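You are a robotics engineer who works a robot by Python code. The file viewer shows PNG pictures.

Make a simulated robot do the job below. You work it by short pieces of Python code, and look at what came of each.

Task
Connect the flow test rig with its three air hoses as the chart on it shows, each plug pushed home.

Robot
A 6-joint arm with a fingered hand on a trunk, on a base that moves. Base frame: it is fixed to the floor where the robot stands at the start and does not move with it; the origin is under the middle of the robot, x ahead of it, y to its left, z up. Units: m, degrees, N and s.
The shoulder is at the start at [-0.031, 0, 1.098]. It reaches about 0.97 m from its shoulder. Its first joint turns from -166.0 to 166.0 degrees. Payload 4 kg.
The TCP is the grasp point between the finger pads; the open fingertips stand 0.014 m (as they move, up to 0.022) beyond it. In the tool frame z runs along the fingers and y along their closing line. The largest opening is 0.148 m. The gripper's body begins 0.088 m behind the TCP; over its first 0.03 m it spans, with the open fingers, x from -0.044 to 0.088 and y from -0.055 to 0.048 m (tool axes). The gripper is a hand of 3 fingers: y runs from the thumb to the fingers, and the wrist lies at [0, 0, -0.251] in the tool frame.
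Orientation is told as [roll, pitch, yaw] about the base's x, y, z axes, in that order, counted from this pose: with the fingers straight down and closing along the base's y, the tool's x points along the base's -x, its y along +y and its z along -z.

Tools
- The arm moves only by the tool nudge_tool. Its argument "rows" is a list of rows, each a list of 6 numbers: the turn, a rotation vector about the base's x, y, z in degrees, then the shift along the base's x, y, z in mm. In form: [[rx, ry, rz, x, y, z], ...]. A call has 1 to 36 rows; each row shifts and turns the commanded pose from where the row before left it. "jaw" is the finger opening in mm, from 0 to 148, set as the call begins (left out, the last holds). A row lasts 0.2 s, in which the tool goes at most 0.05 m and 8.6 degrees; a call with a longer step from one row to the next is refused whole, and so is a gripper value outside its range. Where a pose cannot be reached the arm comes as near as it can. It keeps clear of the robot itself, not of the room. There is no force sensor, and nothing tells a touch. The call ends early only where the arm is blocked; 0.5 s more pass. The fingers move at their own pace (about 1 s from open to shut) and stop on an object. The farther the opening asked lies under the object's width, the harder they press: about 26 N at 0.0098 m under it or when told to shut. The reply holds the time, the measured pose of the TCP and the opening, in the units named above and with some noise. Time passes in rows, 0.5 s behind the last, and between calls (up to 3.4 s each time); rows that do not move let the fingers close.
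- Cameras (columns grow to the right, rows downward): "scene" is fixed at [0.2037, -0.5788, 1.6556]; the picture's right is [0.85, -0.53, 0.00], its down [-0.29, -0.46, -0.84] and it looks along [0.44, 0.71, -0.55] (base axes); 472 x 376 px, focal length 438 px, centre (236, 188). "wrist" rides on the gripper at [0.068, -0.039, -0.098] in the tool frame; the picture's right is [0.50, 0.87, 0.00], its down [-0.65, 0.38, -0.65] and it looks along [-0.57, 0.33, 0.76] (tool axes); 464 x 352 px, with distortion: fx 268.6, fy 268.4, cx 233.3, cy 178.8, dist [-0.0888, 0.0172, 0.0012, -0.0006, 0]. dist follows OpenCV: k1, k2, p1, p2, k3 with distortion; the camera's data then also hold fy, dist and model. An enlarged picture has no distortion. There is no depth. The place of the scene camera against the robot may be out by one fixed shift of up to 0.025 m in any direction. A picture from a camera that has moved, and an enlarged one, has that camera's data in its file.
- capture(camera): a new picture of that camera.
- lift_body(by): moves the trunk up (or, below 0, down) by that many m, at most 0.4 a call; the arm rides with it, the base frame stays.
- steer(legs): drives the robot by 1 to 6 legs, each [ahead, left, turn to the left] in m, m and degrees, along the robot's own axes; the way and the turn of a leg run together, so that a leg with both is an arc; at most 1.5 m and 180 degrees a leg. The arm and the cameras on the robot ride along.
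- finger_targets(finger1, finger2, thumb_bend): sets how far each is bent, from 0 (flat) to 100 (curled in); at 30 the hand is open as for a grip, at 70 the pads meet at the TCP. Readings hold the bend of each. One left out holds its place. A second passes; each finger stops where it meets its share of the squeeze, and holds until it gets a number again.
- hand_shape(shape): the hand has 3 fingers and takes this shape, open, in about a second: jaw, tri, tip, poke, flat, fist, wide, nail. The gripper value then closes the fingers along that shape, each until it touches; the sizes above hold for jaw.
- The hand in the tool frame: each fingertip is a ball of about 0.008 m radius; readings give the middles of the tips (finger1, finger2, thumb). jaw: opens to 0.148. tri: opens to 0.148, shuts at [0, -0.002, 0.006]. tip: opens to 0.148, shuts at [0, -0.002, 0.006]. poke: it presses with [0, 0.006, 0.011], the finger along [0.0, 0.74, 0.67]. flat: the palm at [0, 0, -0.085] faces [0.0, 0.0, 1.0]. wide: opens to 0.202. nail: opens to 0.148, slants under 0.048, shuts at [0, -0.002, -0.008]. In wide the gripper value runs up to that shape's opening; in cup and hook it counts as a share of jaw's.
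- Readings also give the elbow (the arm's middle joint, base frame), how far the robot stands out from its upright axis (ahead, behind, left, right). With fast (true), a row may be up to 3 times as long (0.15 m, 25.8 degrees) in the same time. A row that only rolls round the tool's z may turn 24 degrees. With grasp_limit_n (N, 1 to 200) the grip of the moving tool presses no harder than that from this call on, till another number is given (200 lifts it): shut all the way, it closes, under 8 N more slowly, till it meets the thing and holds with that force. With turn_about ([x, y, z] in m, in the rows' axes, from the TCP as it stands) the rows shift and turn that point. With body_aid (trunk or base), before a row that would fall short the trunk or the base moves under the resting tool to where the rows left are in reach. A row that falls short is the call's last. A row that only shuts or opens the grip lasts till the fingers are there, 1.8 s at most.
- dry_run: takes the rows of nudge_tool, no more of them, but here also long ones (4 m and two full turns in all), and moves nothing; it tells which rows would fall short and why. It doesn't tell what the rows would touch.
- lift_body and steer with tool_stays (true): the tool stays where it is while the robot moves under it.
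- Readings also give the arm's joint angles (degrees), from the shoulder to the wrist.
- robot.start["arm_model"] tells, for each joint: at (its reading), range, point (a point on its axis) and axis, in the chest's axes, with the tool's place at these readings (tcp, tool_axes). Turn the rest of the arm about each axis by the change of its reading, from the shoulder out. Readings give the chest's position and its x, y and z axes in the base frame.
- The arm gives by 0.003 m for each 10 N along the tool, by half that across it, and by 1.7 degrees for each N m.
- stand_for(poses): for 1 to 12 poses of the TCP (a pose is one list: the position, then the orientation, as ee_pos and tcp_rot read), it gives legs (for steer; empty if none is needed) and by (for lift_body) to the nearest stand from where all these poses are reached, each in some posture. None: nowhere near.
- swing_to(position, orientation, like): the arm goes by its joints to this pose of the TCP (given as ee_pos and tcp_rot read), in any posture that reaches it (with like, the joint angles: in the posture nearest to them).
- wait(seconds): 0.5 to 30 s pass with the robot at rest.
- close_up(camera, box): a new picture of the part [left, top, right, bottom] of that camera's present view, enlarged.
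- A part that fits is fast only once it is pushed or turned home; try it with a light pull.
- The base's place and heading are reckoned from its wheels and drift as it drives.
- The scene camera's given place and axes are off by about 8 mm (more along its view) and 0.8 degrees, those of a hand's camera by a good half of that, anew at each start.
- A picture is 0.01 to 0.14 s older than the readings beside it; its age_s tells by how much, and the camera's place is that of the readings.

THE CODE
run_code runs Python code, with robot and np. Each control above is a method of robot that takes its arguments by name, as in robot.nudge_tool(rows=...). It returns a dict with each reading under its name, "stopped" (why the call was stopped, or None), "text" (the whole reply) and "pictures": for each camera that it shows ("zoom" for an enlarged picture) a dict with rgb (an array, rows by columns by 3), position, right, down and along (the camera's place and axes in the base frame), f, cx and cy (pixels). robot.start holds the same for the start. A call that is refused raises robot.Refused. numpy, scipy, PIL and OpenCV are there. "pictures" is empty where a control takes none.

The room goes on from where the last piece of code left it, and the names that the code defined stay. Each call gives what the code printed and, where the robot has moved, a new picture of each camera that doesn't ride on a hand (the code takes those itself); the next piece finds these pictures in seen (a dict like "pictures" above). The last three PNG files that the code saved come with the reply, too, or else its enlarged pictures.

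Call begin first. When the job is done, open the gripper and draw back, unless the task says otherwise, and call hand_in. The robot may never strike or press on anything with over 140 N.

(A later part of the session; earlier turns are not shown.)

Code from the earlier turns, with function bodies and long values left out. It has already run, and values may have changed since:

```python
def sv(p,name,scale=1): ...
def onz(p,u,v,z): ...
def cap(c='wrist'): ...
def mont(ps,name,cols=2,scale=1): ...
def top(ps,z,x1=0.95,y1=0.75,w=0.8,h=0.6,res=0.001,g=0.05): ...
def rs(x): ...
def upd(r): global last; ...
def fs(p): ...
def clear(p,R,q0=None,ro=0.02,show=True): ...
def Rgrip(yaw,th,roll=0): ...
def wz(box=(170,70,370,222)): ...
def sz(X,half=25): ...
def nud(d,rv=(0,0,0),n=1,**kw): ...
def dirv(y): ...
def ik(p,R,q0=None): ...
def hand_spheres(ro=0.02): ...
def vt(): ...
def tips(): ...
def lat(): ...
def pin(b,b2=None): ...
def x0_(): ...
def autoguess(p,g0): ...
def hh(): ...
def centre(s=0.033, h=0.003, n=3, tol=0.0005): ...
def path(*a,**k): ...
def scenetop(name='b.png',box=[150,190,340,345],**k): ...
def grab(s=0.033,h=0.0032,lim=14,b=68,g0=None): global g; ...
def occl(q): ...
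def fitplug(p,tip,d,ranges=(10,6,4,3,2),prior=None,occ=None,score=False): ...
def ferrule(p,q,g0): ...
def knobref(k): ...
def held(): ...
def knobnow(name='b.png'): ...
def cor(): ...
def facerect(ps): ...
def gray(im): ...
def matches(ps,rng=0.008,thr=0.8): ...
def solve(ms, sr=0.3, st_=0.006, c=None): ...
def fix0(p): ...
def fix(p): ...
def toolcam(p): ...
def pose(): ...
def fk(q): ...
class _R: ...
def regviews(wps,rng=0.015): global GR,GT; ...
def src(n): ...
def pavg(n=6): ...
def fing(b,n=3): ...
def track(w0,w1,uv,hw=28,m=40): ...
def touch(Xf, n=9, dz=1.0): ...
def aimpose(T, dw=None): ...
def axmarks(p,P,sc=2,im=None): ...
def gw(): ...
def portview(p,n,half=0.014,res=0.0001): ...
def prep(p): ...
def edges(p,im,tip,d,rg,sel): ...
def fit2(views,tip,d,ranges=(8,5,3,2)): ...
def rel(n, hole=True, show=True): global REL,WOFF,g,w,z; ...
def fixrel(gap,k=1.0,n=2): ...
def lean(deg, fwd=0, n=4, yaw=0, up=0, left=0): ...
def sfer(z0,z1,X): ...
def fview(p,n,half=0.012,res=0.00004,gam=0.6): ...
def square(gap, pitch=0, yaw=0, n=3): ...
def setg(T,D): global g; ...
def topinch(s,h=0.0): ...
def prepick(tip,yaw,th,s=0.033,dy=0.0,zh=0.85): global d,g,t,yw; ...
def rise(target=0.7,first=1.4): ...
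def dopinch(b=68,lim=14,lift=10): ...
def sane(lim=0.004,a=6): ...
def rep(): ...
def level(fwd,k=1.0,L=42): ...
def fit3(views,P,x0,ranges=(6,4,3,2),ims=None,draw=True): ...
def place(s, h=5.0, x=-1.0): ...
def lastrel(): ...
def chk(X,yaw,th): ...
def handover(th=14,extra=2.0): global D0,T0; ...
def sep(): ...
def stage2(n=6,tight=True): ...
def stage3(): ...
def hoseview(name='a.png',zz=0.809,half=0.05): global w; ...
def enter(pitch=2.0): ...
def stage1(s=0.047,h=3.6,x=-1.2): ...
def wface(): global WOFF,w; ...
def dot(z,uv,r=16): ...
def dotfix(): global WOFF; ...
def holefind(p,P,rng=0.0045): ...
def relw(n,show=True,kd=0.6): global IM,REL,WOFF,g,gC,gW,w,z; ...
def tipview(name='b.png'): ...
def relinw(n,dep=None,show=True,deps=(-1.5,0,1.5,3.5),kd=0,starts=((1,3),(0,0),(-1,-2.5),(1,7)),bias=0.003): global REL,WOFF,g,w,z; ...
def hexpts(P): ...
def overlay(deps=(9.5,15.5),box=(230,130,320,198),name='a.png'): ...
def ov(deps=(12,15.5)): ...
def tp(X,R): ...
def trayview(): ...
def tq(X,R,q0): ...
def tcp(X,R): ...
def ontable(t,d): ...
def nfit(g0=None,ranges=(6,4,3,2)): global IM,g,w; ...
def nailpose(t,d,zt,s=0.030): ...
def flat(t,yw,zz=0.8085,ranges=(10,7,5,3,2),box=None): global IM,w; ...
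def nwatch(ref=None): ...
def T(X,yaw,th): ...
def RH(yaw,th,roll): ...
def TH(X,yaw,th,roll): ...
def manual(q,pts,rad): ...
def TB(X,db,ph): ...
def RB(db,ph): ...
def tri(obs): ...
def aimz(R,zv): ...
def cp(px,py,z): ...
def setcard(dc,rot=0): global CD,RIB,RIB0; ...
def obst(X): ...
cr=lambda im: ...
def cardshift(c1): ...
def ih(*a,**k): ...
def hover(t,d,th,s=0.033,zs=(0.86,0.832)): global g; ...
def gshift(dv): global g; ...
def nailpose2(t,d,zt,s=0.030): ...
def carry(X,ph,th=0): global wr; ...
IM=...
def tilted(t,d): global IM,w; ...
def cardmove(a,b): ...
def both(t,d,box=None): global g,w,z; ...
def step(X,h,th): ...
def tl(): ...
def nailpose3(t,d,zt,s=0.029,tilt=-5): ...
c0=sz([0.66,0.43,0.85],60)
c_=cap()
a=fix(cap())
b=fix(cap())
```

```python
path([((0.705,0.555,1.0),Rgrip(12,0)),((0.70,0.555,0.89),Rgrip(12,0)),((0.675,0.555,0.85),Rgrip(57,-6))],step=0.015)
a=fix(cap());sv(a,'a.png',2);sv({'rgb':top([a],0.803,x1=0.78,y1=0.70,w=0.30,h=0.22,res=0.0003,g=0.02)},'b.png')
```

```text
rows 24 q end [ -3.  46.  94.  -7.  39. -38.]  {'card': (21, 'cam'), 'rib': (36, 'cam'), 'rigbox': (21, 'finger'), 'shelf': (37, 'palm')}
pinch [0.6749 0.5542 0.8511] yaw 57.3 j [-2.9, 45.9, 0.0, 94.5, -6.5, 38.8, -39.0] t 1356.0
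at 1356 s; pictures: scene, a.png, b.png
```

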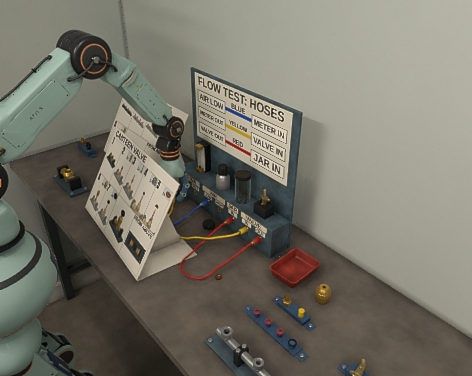

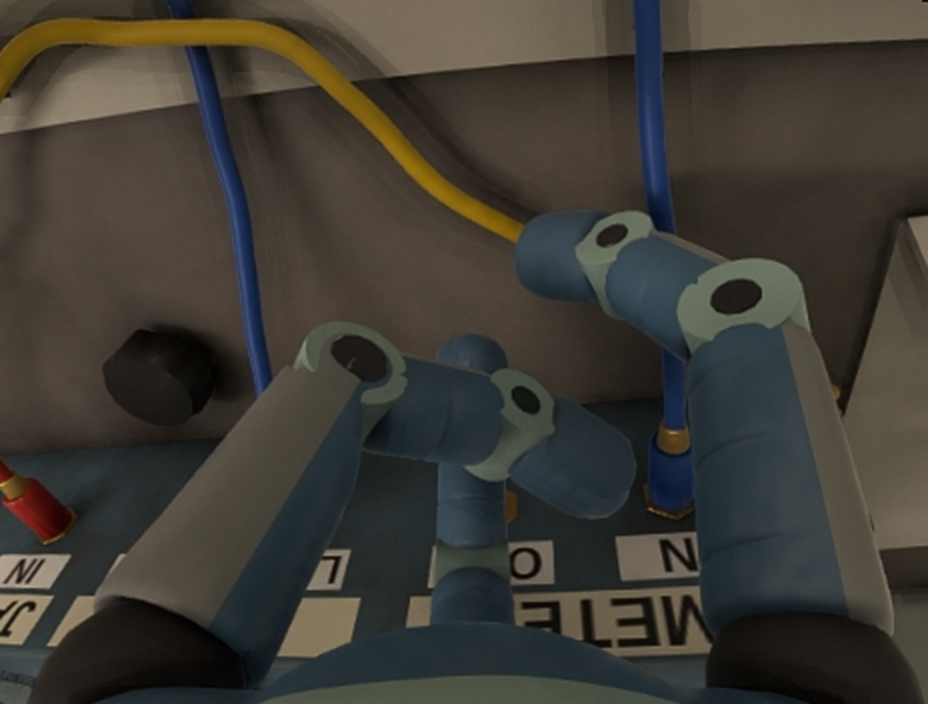

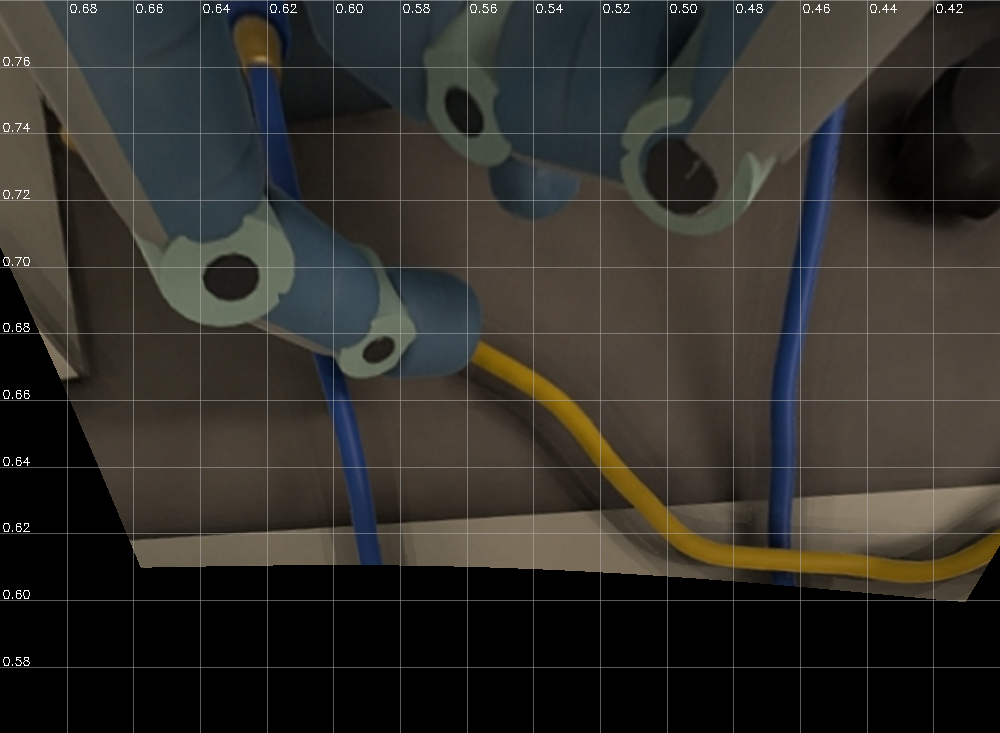

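```python
path([((0.673,0.555,0.825),Rgrip(58,-6)),((0.673,0.555,0.8125),Rgrip(58,-6))],step=0.008)
a=wz((150,70,350,222));pin(67);b=wz((150,70,350,222))
mont([a,b],'a.png',scale=1.5);sv(sz([0.68,0.55,0.82],24),'b.png',2)
```

```text
rows 6 q end [ -3.  50.  93.  -8.  36. -38.]  {'card': (23, 'cam'), 'rigbox': (23, 'finger'), 'table': (5, 'tip')}
pinch [0.6735 0.5548 0.8116] yaw 57.6 j [-3.1, 50.5, 0.0, 93.3, -7.6, 35.9, -38.0] t 1357.7
pin 67 67 [67.0, 67.0, 100.0] L r14.2 l0.8 z6.5 | R r13.8 l-0.0 z6.3 | sep 24.7 1358.9
at 1359 s; pictures: scene, a.png, b.png
```

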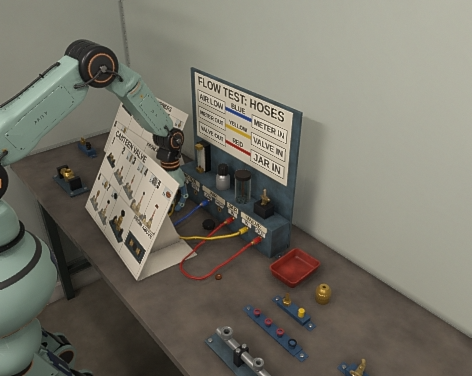

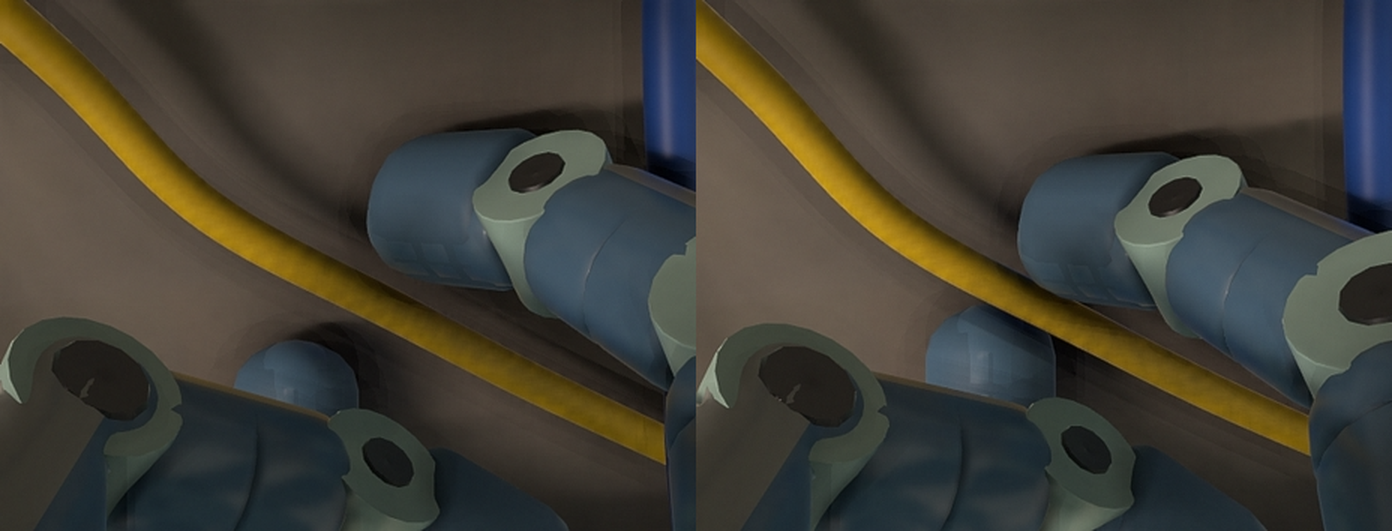

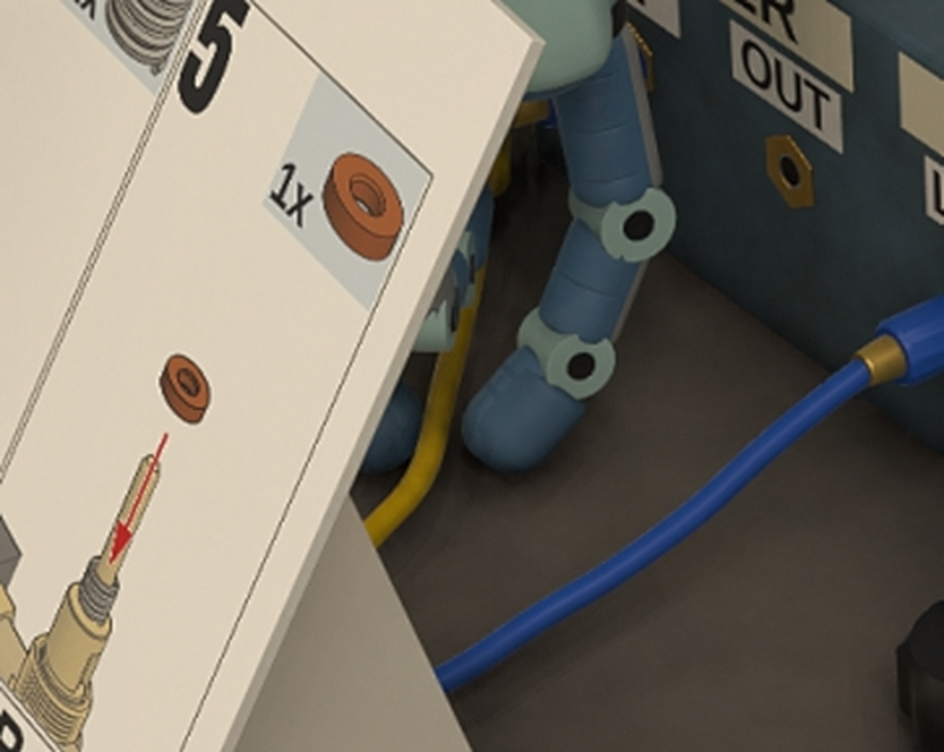

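```python
pin(71);a=wz((150,70,350,222))
path([((0.656,0.527,0.8125),Rgrip(54,-8))],step=0.006);b=fix(cap());print(lat())
sv(a,'a.png',2);sv(b,'c.png',2);sv(sz([0.68,0.50,0.84],50),'b.png',2)
```

```text
pin 71 71 [69.0, 69.0, 100.0] L r10.4 l1.4 z7.2 | R r10.3 l-0.5 z6.3 | sep 18.9 1360.2
rows 6 q end [ -1.  49.  97.  -9.  35. -35.]  {'card': (24, 'cam'), 'rigbox': (30, 'finger'), 'table': (4, 'tip')}
pinch [0.6556 0.5259 0.813 ] yaw 54.2 j [-1.0, 48.8, 0.0, 97.5, -9.2, 34.5, -35.1] t 1361.9
L r9.4 l0.7 z5.9 | R r10.3 l-0.5 z6.3 | sep 17.7
at 1362 s; pictures: scene, a.png, c.png, b.png
```

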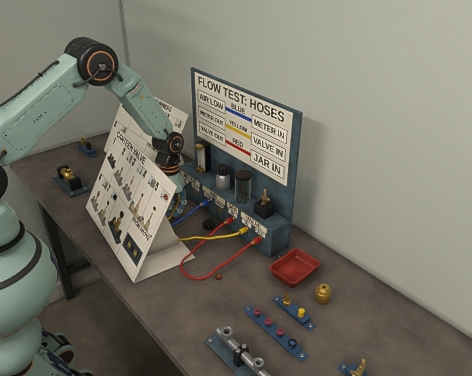

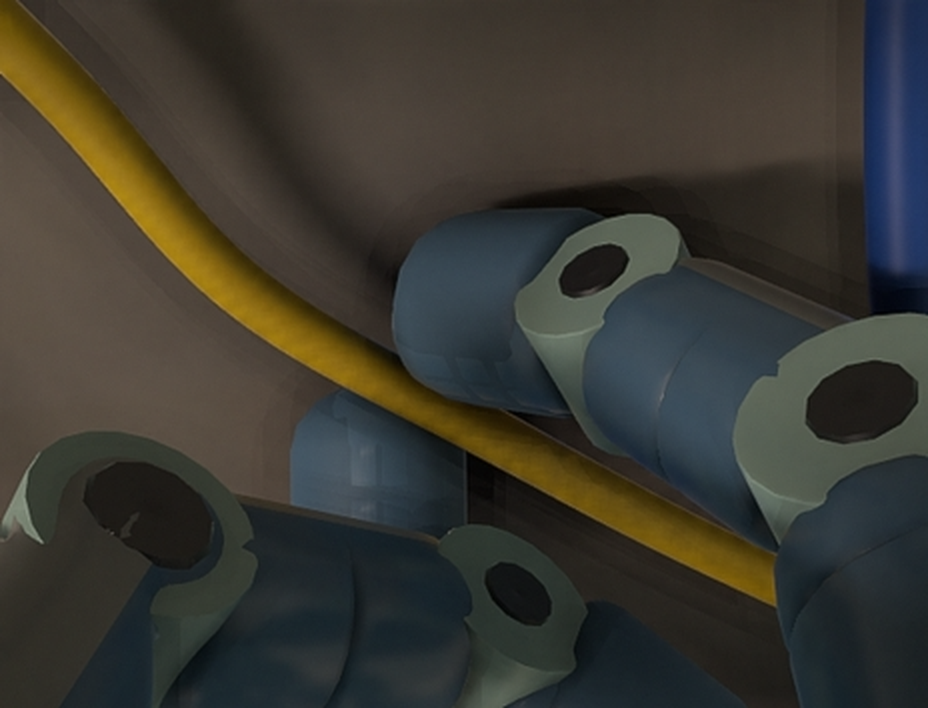

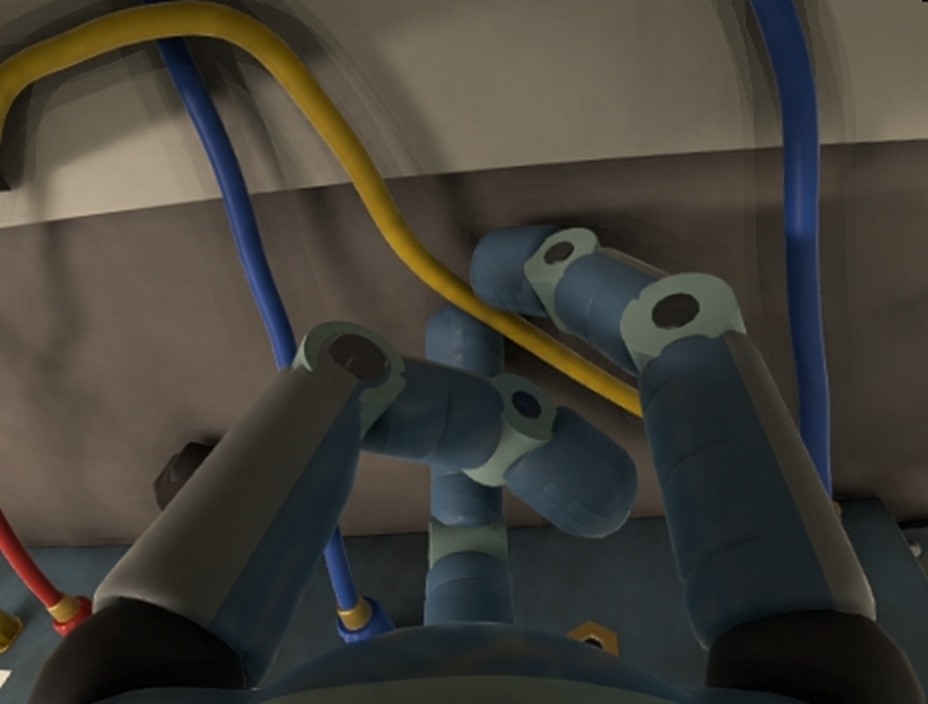

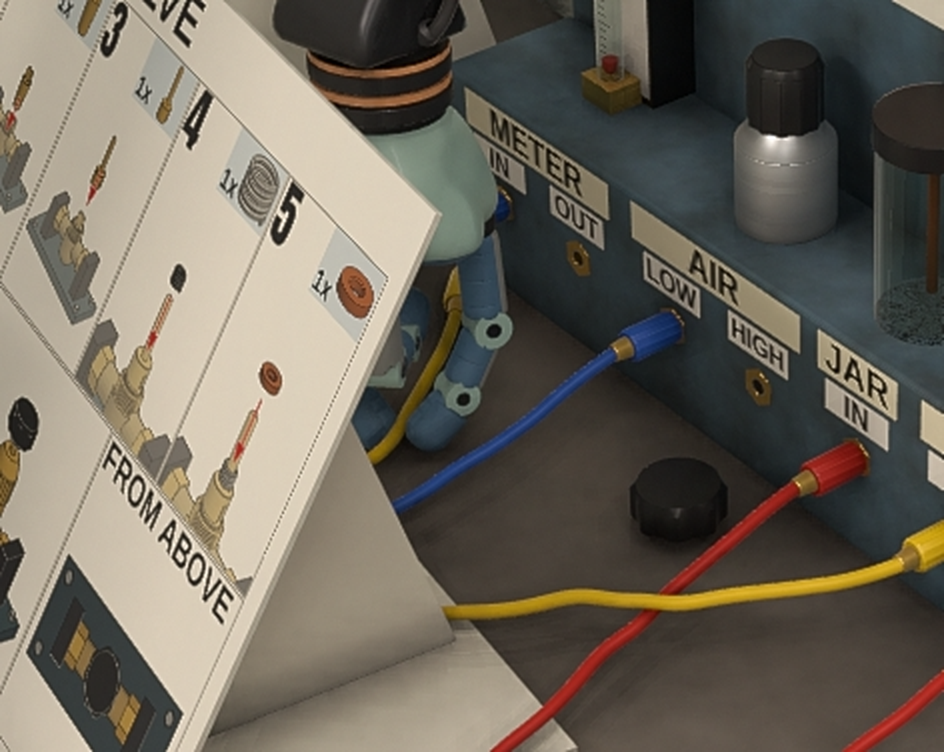

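```python
a=sz([0.66,0.43,0.85],60);print([track(c0,a,np.array(uv,float),hw=25,m=40) for uv in [(183,112),(78,275),(60,170)]])
S=fs(cap('scene'));mont([c0,a],'a.png',scale=1.5);sv(sz([0.58,0.45,0.95],100),'b.png',2)
p,R=pose();clear(p,R)
```

```text
[(array([-7.9659,  7.1387]), np.float32(0.95705724)), (array([-8.146 ,  6.1173]), np.float32(0.95095575)), (array([-4.8387,  4.3185]), np.float32(0.8520765))]
q [ -1.  49.  97.  -9.  35. -35.] ok {'card': (23, 'cam'), 'rigbox': (46, 'finger'), 'table': (5, 'tip')}
at 1362 s; pictures: a.png, b.png
```

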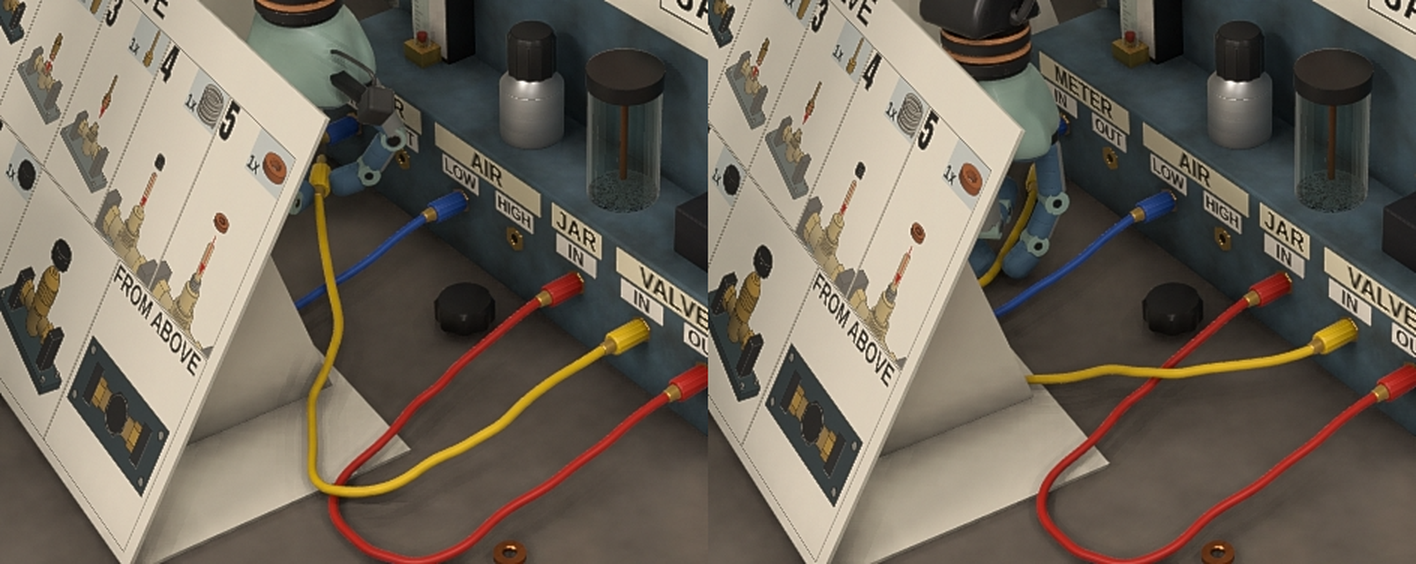

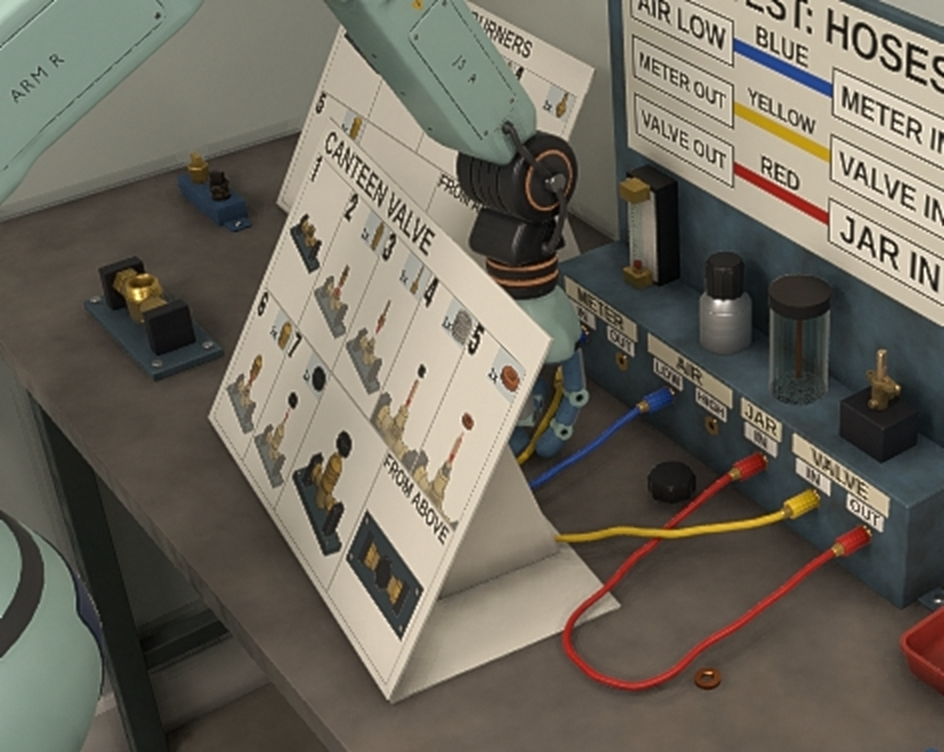

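```python
def cardnow():
    a=sz([0.66,0.43,0.85],60);out=[]
    for uv,zz_ in [((183,112),1.0),((78,275),0.86)]:
        uv=np.array(uv,float);dl,sc=track(c0,a,uv,hw=25,m=40);out.append(((onz(c0,*(uv+dl),zz_)-onz(c0,*uv,zz_))*1e3).round(1)[:2])
    print('card moved',out);return out
cardnow()
for X,h,th in [((0.645,0.535,0.815),45,-12),((0.63,0.537,0.816),35,-15),((0.62,0.537,0.816),25,-17),((0.62,0.537,0.816),15,-17),((0.61,0.53,0.816),20,-20)]: chk(X,h,th)
```

```text
card moved [array([-10.5,  -6.7]), array([-9.2, -4.2])]
(array([0.645, 0.535, 0.815]), 45, -12) q [ -3.  50.  95. -10.  41. -24.] ok {'card': (21, 'cam'), 'rib': (50, 'cam'), 'rigbox': (55, 'finger'), 'table': (7, 'tip')}
(array([0.63 , 0.537, 0.816]), 35, -15) q [ -3.  50.  94.  -8.  44. -15.] ok {'card': (19, 'cam'), 'rib': (31, 'cam'), 'table': (8, 'tip')}
(array([0.62 , 0.537, 0.816]), 25, -17) q [-3. 51. 94. -5. 47. -8.] ok {'card': (22, 'cam'), 'rib': (20, 'cam'), 'table': (8, 'tip')}
(array([0.62 , 0.537, 0.816]), 15, -17) q [-2. 51. 94. -1. 47. -2.] ok {'card': (32, 'cam'), 'rib': (13, 'cam'), 'shelf': (60, 'wrist'), 'table': (8, 'tip')}
(array([0.61 , 0.53 , 0.816]), 20, -20) q [-2. 51. 93. -4. 50. -5.] ok {'card': (23, 'cam'), 'rib': (21, 'cam'), 'shelf': (56, 'wrist'), 'table': (8, 'tip')}
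at 1362 s; pictures: 2948_zoom.png
```

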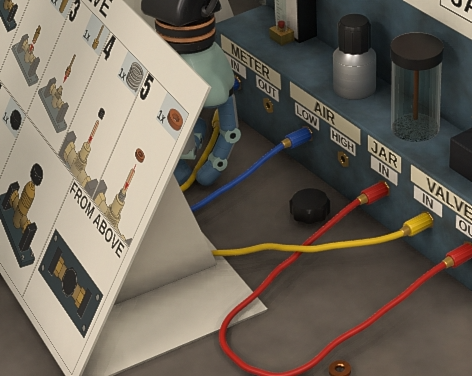

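```python
setcard([-0.008,0.009,0])
path([((0.644,0.537,0.815),Rgrip(44,-12))],step=0.005,astep=3);cardnow();a=fix(cap());print(lat())
path([((0.628,0.54,0.816),Rgrip(30,-16))],step=0.005,astep=3);cardnow();b=fix(cap());print(lat())
sv(a,'a.png',2);sv(b,'c.png',2);sv(sz([0.68,0.50,0.84],50),'b.png',2)
```

```text
rows 4 q end [ -3.  50.  95. -10.  41. -23.]  {'card': (27, 'cam'), 'table': (7, 'tip')}
pinch [0.6448 0.537  0.8144] yaw 44.1 j [-3.3, 49.8, 0.0, 95.2, -10.5, 40.7, -22.0] t 1363.2
card moved [array([-10.5,  -6.6]), array([-9.2, -4.2])]
L r9.4 l0.7 z5.9 | R r10.3 l-0.5 z6.3 | sep 17.7
rows 5 q end [ -3.  51.  93.  -6.  46. -11.]  {'card': (27, 'cam'), 'rib': (18, 'cam'), 'table': (8, 'tip')}
pinch [0.6279 0.5399 0.816 ] yaw 29.9 j [-3.2, 50.6, 0.0, 93.7, -6.3, 46.0, -11.4] t 1364.7
card moved [array([-10.5,  -6.5]), array([-9.2, -4.2])]
L r9.4 l0.7 z5.9 | R r10.3 l-0.5 z6.3 | sep 17.7
at 1365 s; pictures: scene, a.png, c.png, b.png
```

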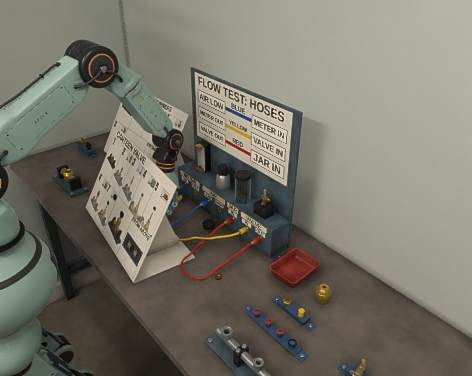

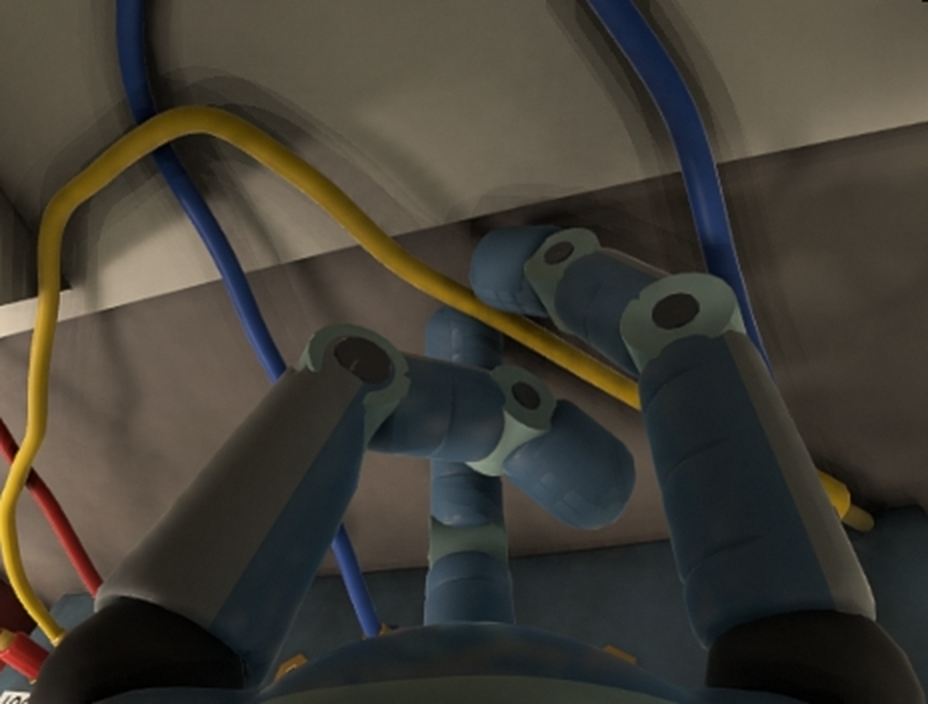

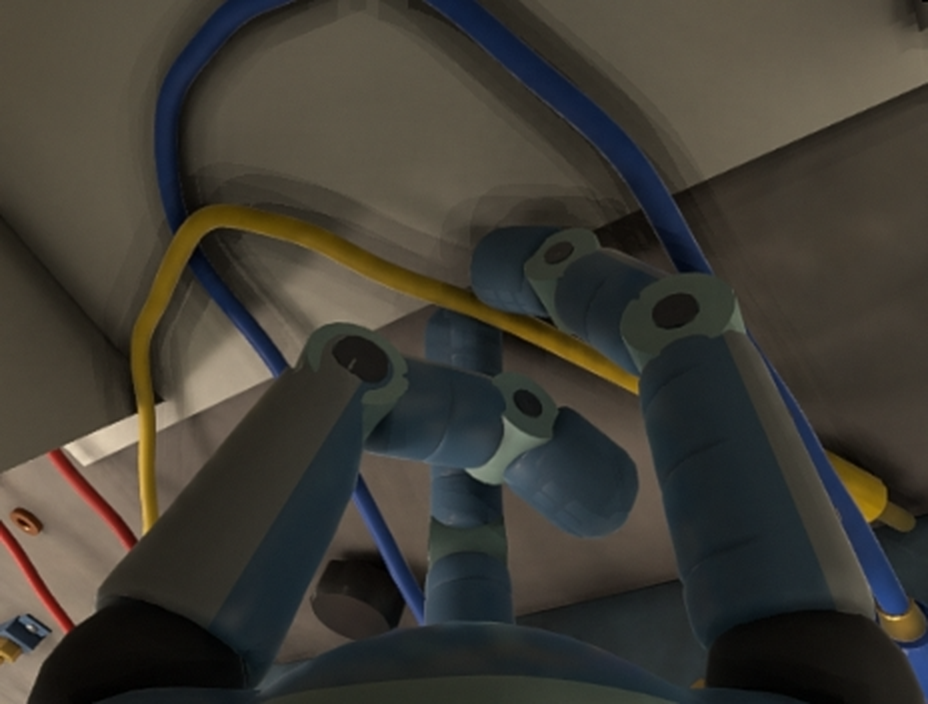

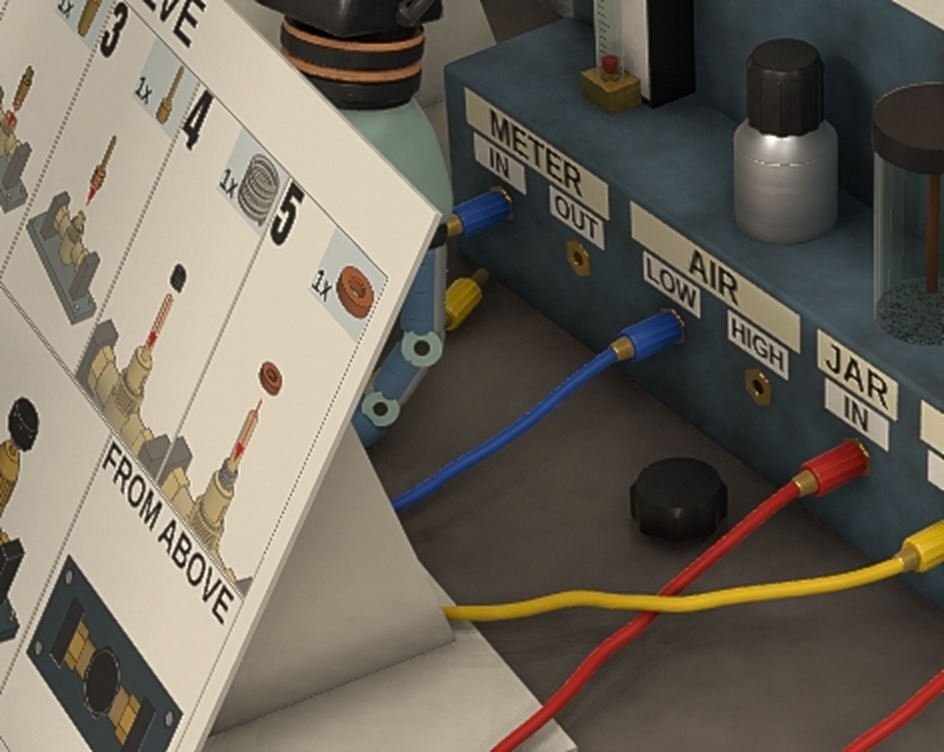

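```python
path([((0.614,0.534,0.8165),Rgrip(12,-20))],step=0.005,astep=3);cardnow();a=fix(cap());print(lat())
sv(a,'a.png',2);sv(sz([0.68,0.50,0.84],50),'b.png',2)
```

```text
rows 7 q end [-1. 52. 92. -0. 51. -1.]  {'card': (33, 'cam'), 'rib': (10, 'cam'), 'table': (8, 'tip')}
pinch [0.6134 0.5336 0.8167] yaw 12.0 j [-1.1, 51.5, 0.0, 92.5, -0.8, 50.6, 0.1] t 1366.6
card moved [array([-10.6,  -6.6]), array([-9.2, -4.2])]
L r10.2 l1.1 z6.4 | R r10.7 l-0.5 z7.1 | sep 18.9
at 1367 s; pictures: scene, a.png, b.png
```

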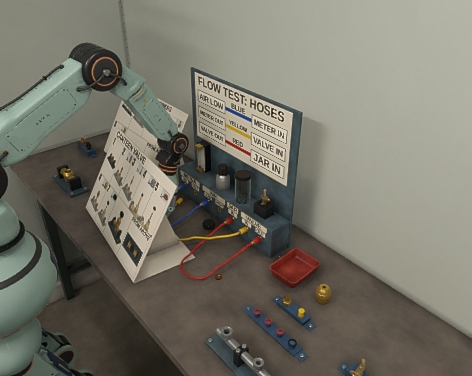

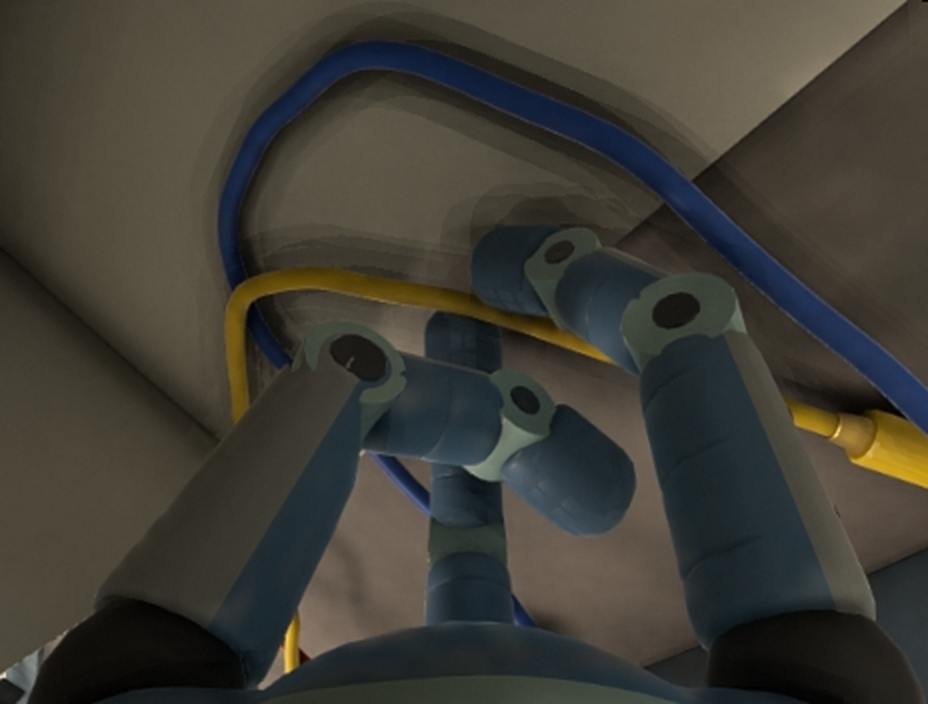

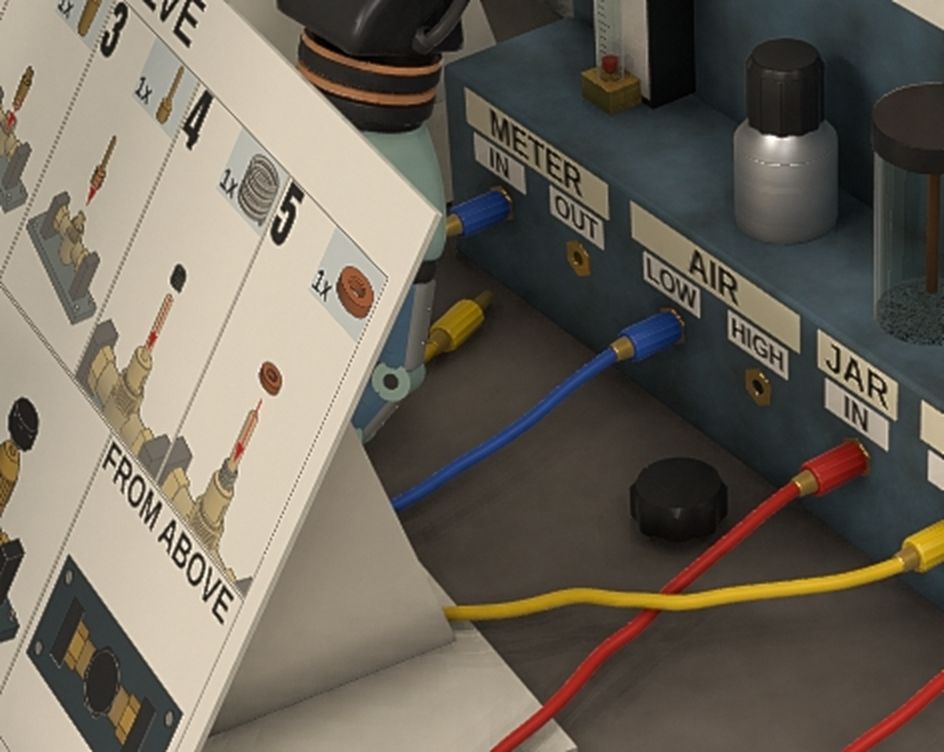

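```python
def plugsc(tp_,fe_,z_=None):
    z_=sz([0.70,0.57,0.81],22) if z_ is None else z_
    t,d,im,e=fitplug(z_,np.array(tp_),dirv(fe_),ranges=(14,8,5,3,2),prior=lambda t,d:np.array([(t[2]-0.8065)/0.0001,d[2]/0.003]))
    print('plug tip',t,'yaw %.1f score %.0f'%(np.degrees(np.arctan2(d[1],d[0])),e));return t,d,im
z_=sz([0.68,0.50,0.84],50);tp0=onz(z_,487/2,297/2,0.806);fe=onz(z_,433/2,350/2,0.806);print(tp0,fe,np.degrees(np.arctan2(*(tp0-fe)[1::-1])))
t,d,im=plugsc(tp0,np.degrees(np.arctan2(*(tp0-fe)[1::-1])))
pin(67.3)
t,d,im2=plugsc(t,np.degrees(np.arctan2(d[1],d[0])));mont([im,im2],'b.png',scale=0.75);sv(cap(),'a.png',2)
```

```text
[0.7328 0.5976 0.806 ] [0.693  0.5716 0.806 ] 33.165456356176335
plug tip [0.7343 0.5978 0.8065] yaw 31.7 score 47
pin 67.3 67.3 [67.0, 67.0, 100.0] L r13.5 l1.1 z5.9 | R r14.0 l0.2 z5.6 | sep 24.2 1367.6
plug tip [0.7372 0.5987 0.8065] yaw 26.5 score 40
at 1368 s; pictures: scene, b.png, a.png
```

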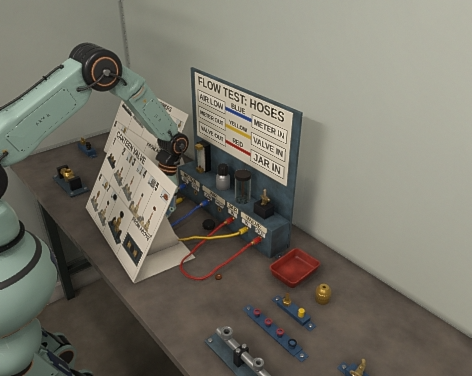

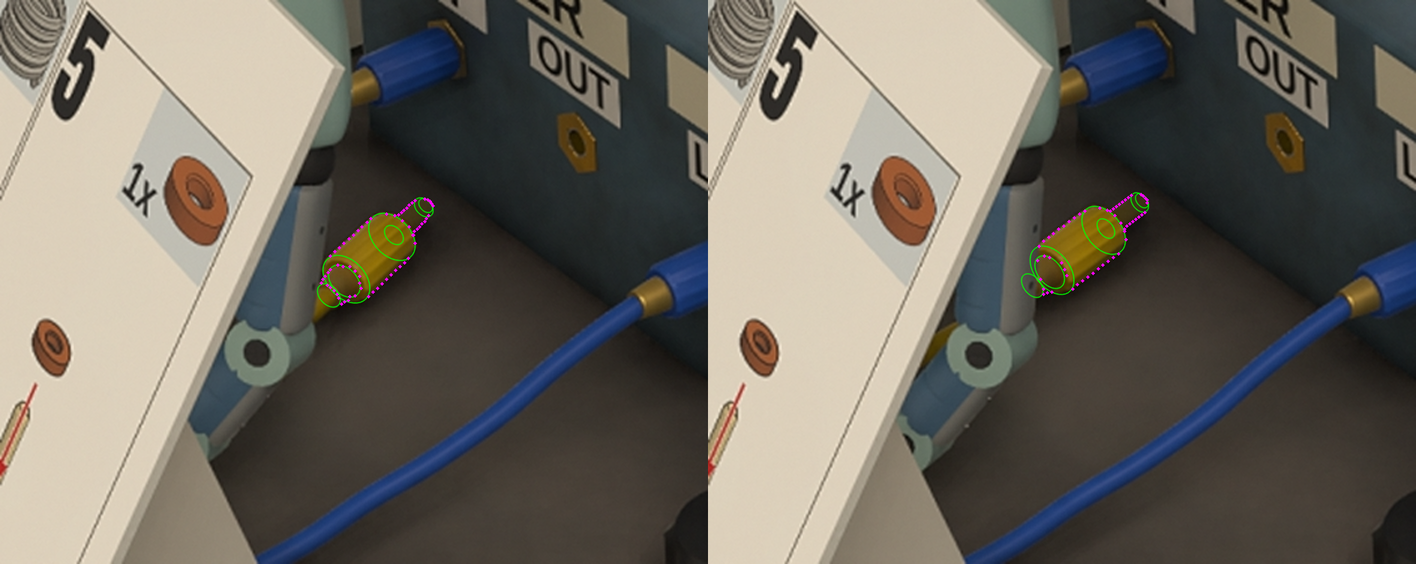

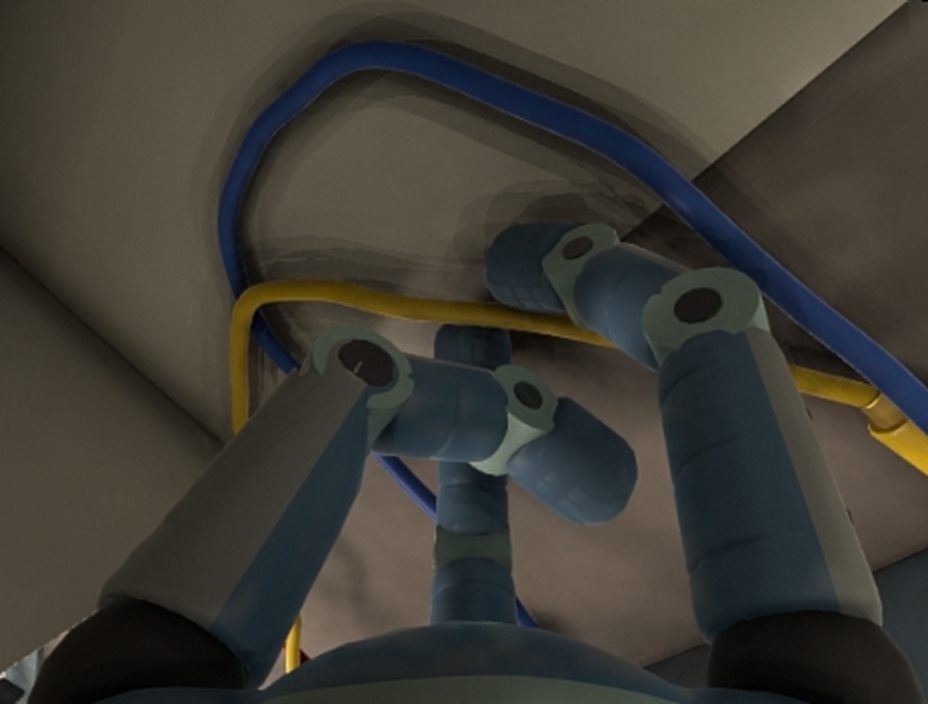

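```python
path([((0.632,0.542,0.815),Rgrip(22,-17))],step=0.005,astep=3);t,d,im=plugsc(t,np.degrees(np.arctan2(d[1],d[0])))
path([((0.650,0.551,0.813),Rgrip(26,-12))],step=0.005,astep=3);t,d,im2=plugsc(t,np.degrees(np.arctan2(d[1],d[0])))
mont([im,im2],'b.png',scale=0.75);sv(cap(),'a.png',2);print(lat())
```

```text
rows 5 q end [-3. 52. 91. -4. 49. -6.]  {'rib': (9, 'cam'), 'table': (7, 'tip')}
pinch [0.6316 0.543  0.8144] yaw 22.0 j [-2.6, 52.0, 0.0, 90.9, -3.5, 48.8, -6.5] t 1369.8
plug tip [0.7354 0.5985 0.8065] yaw 23.8 score 14
rows 5 q end [-3. 51. 91. -4. 44. -9.]  {'rib': (10, 'cam'), 'table': (5, 'tip')}
pinch [0.6502 0.5503 0.8134] yaw 26.1 j [-3.0, 51.3, 0.0, 91.6, -4.1, 43.7, -9.6] t 1371.3
plug tip [0.7311 0.5957 0.8065] yaw 32.2 score 12
L r13.5 l1.1 z5.9 | R r14.0 l0.2 z5.6 | sep 24.2
at 1371 s; pictures: scene, b.png, a.png
```

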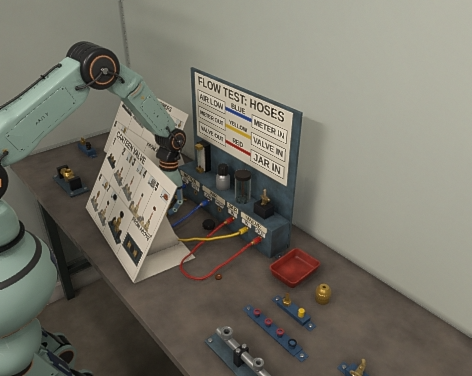

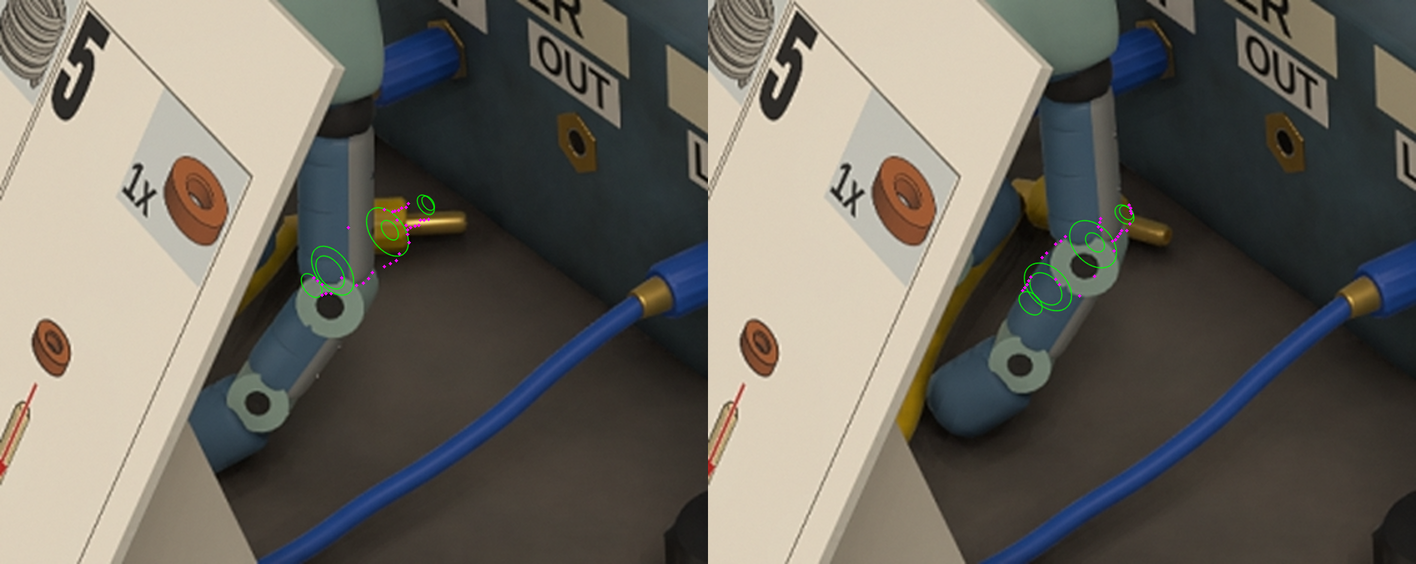

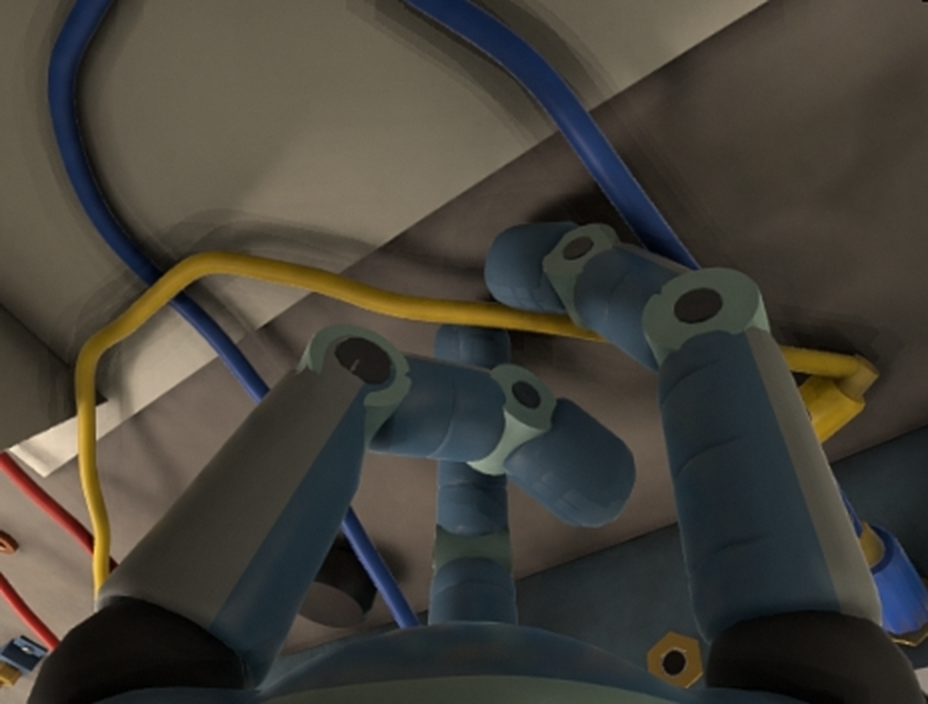

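```python
pin(71)
path([((0.635,0.538,0.815),Rgrip(26,-15))],step=0.005,astep=3);a=sz([0.69,0.57,0.81],26);cardnow()
path([((0.620,0.528,0.8165),Rgrip(14,-19))],step=0.005,astep=3);b=sz([0.69,0.57,0.81],26);cardnow()
mont([a,b],'b.png',scale=1.5);sv(cap(),'a.png',2);print(lat())
```

```text
pin 71 71 [68.0, 68.0, 100.0] L r10.4 l1.0 z7.4 | R r10.5 l-1.9 z6.4 | sep 19.5 1372.7
rows 4 q end [-2. 51. 93. -5. 46. -9.]  {'card': (37, 'cam'), 'rib': (16, 'cam'), 'table': (7, 'tip')}
pinch [0.6353 0.5385 0.8161] yaw 25.8 j [-2.4, 50.9, 0.0, 92.8, -4.8, 45.8, -9.5] t 1373.9
card moved [array([-10.5,  -6.6]), array([-9.2, -4.2])]
rows 5 q end [-1. 52. 92. -1. 50. -2.]  {'card': (39, 'cam'), 'rib': (17, 'cam'), 'table': (9, 'tip')}
pinch [0.6192 0.527  0.8162] yaw 13.9 j [-0.5, 51.6, 0.0, 92.2, -1.4, 49.8, -2.1] t 1375.4
card moved [array([-10.6,  -6.6]), array([-9.2, -4.2])]
L r10.5 l2.0 z6.5 | R r10.5 l-1.9 z6.4 | sep 20.1
at 1375 s; pictures: scene, b.png, a.png
```

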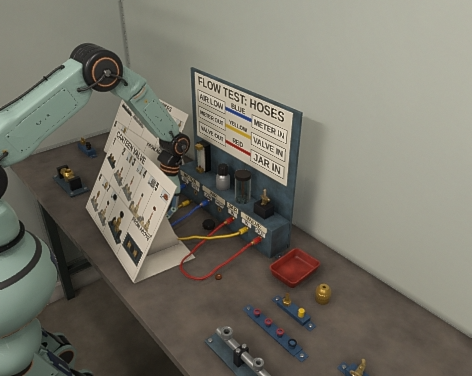

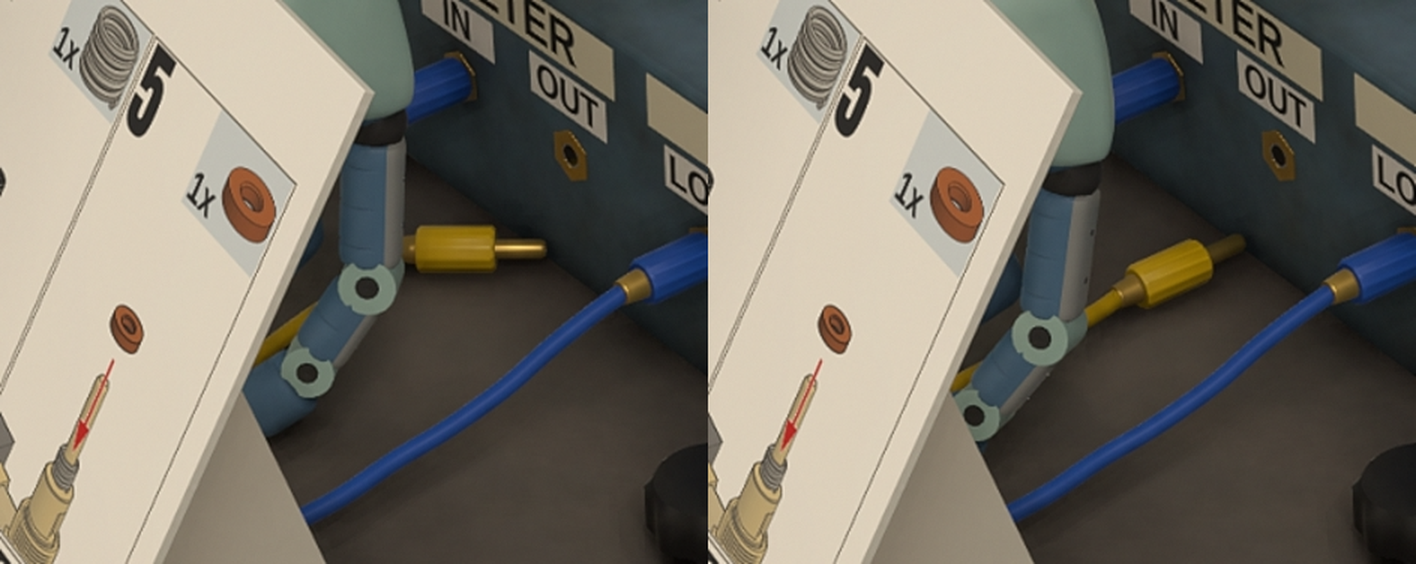

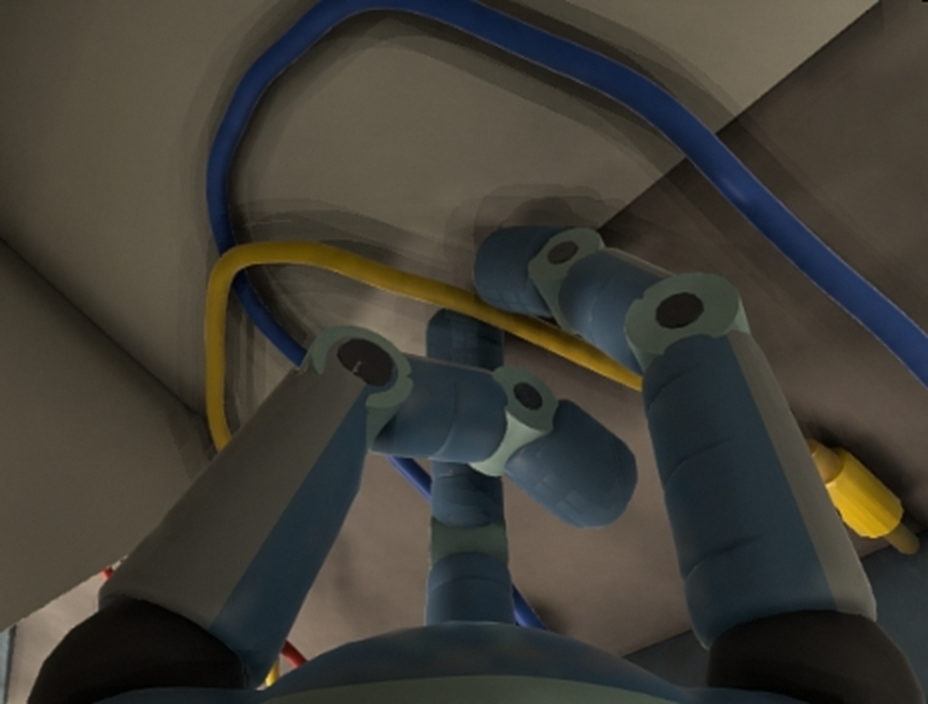

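```python
zs=[];cs=[]
for b_ in (66.5,63):
    pin(b_);zs.append(sz([0.69,0.57,0.81],26));cs.append(cap())
mont(zs,'b.png',scale=1.5);mont(cs,'a.png',scale=1.5)
```

```text
pin 66.5 66.5 [66.0, 66.0, 100.0] L r15.8 l1.0 z6.2 | R r15.3 l0.4 z5.6 | sep 27.2 1376.7
pin 63 63 [63.0, 63.0, 100.0] L r20.7 l0.0 z5.4 | R r19.2 l0.1 z5.7 | sep 34.5 1377.5
at 1378 s; pictures: scene, b.png, a.png
```

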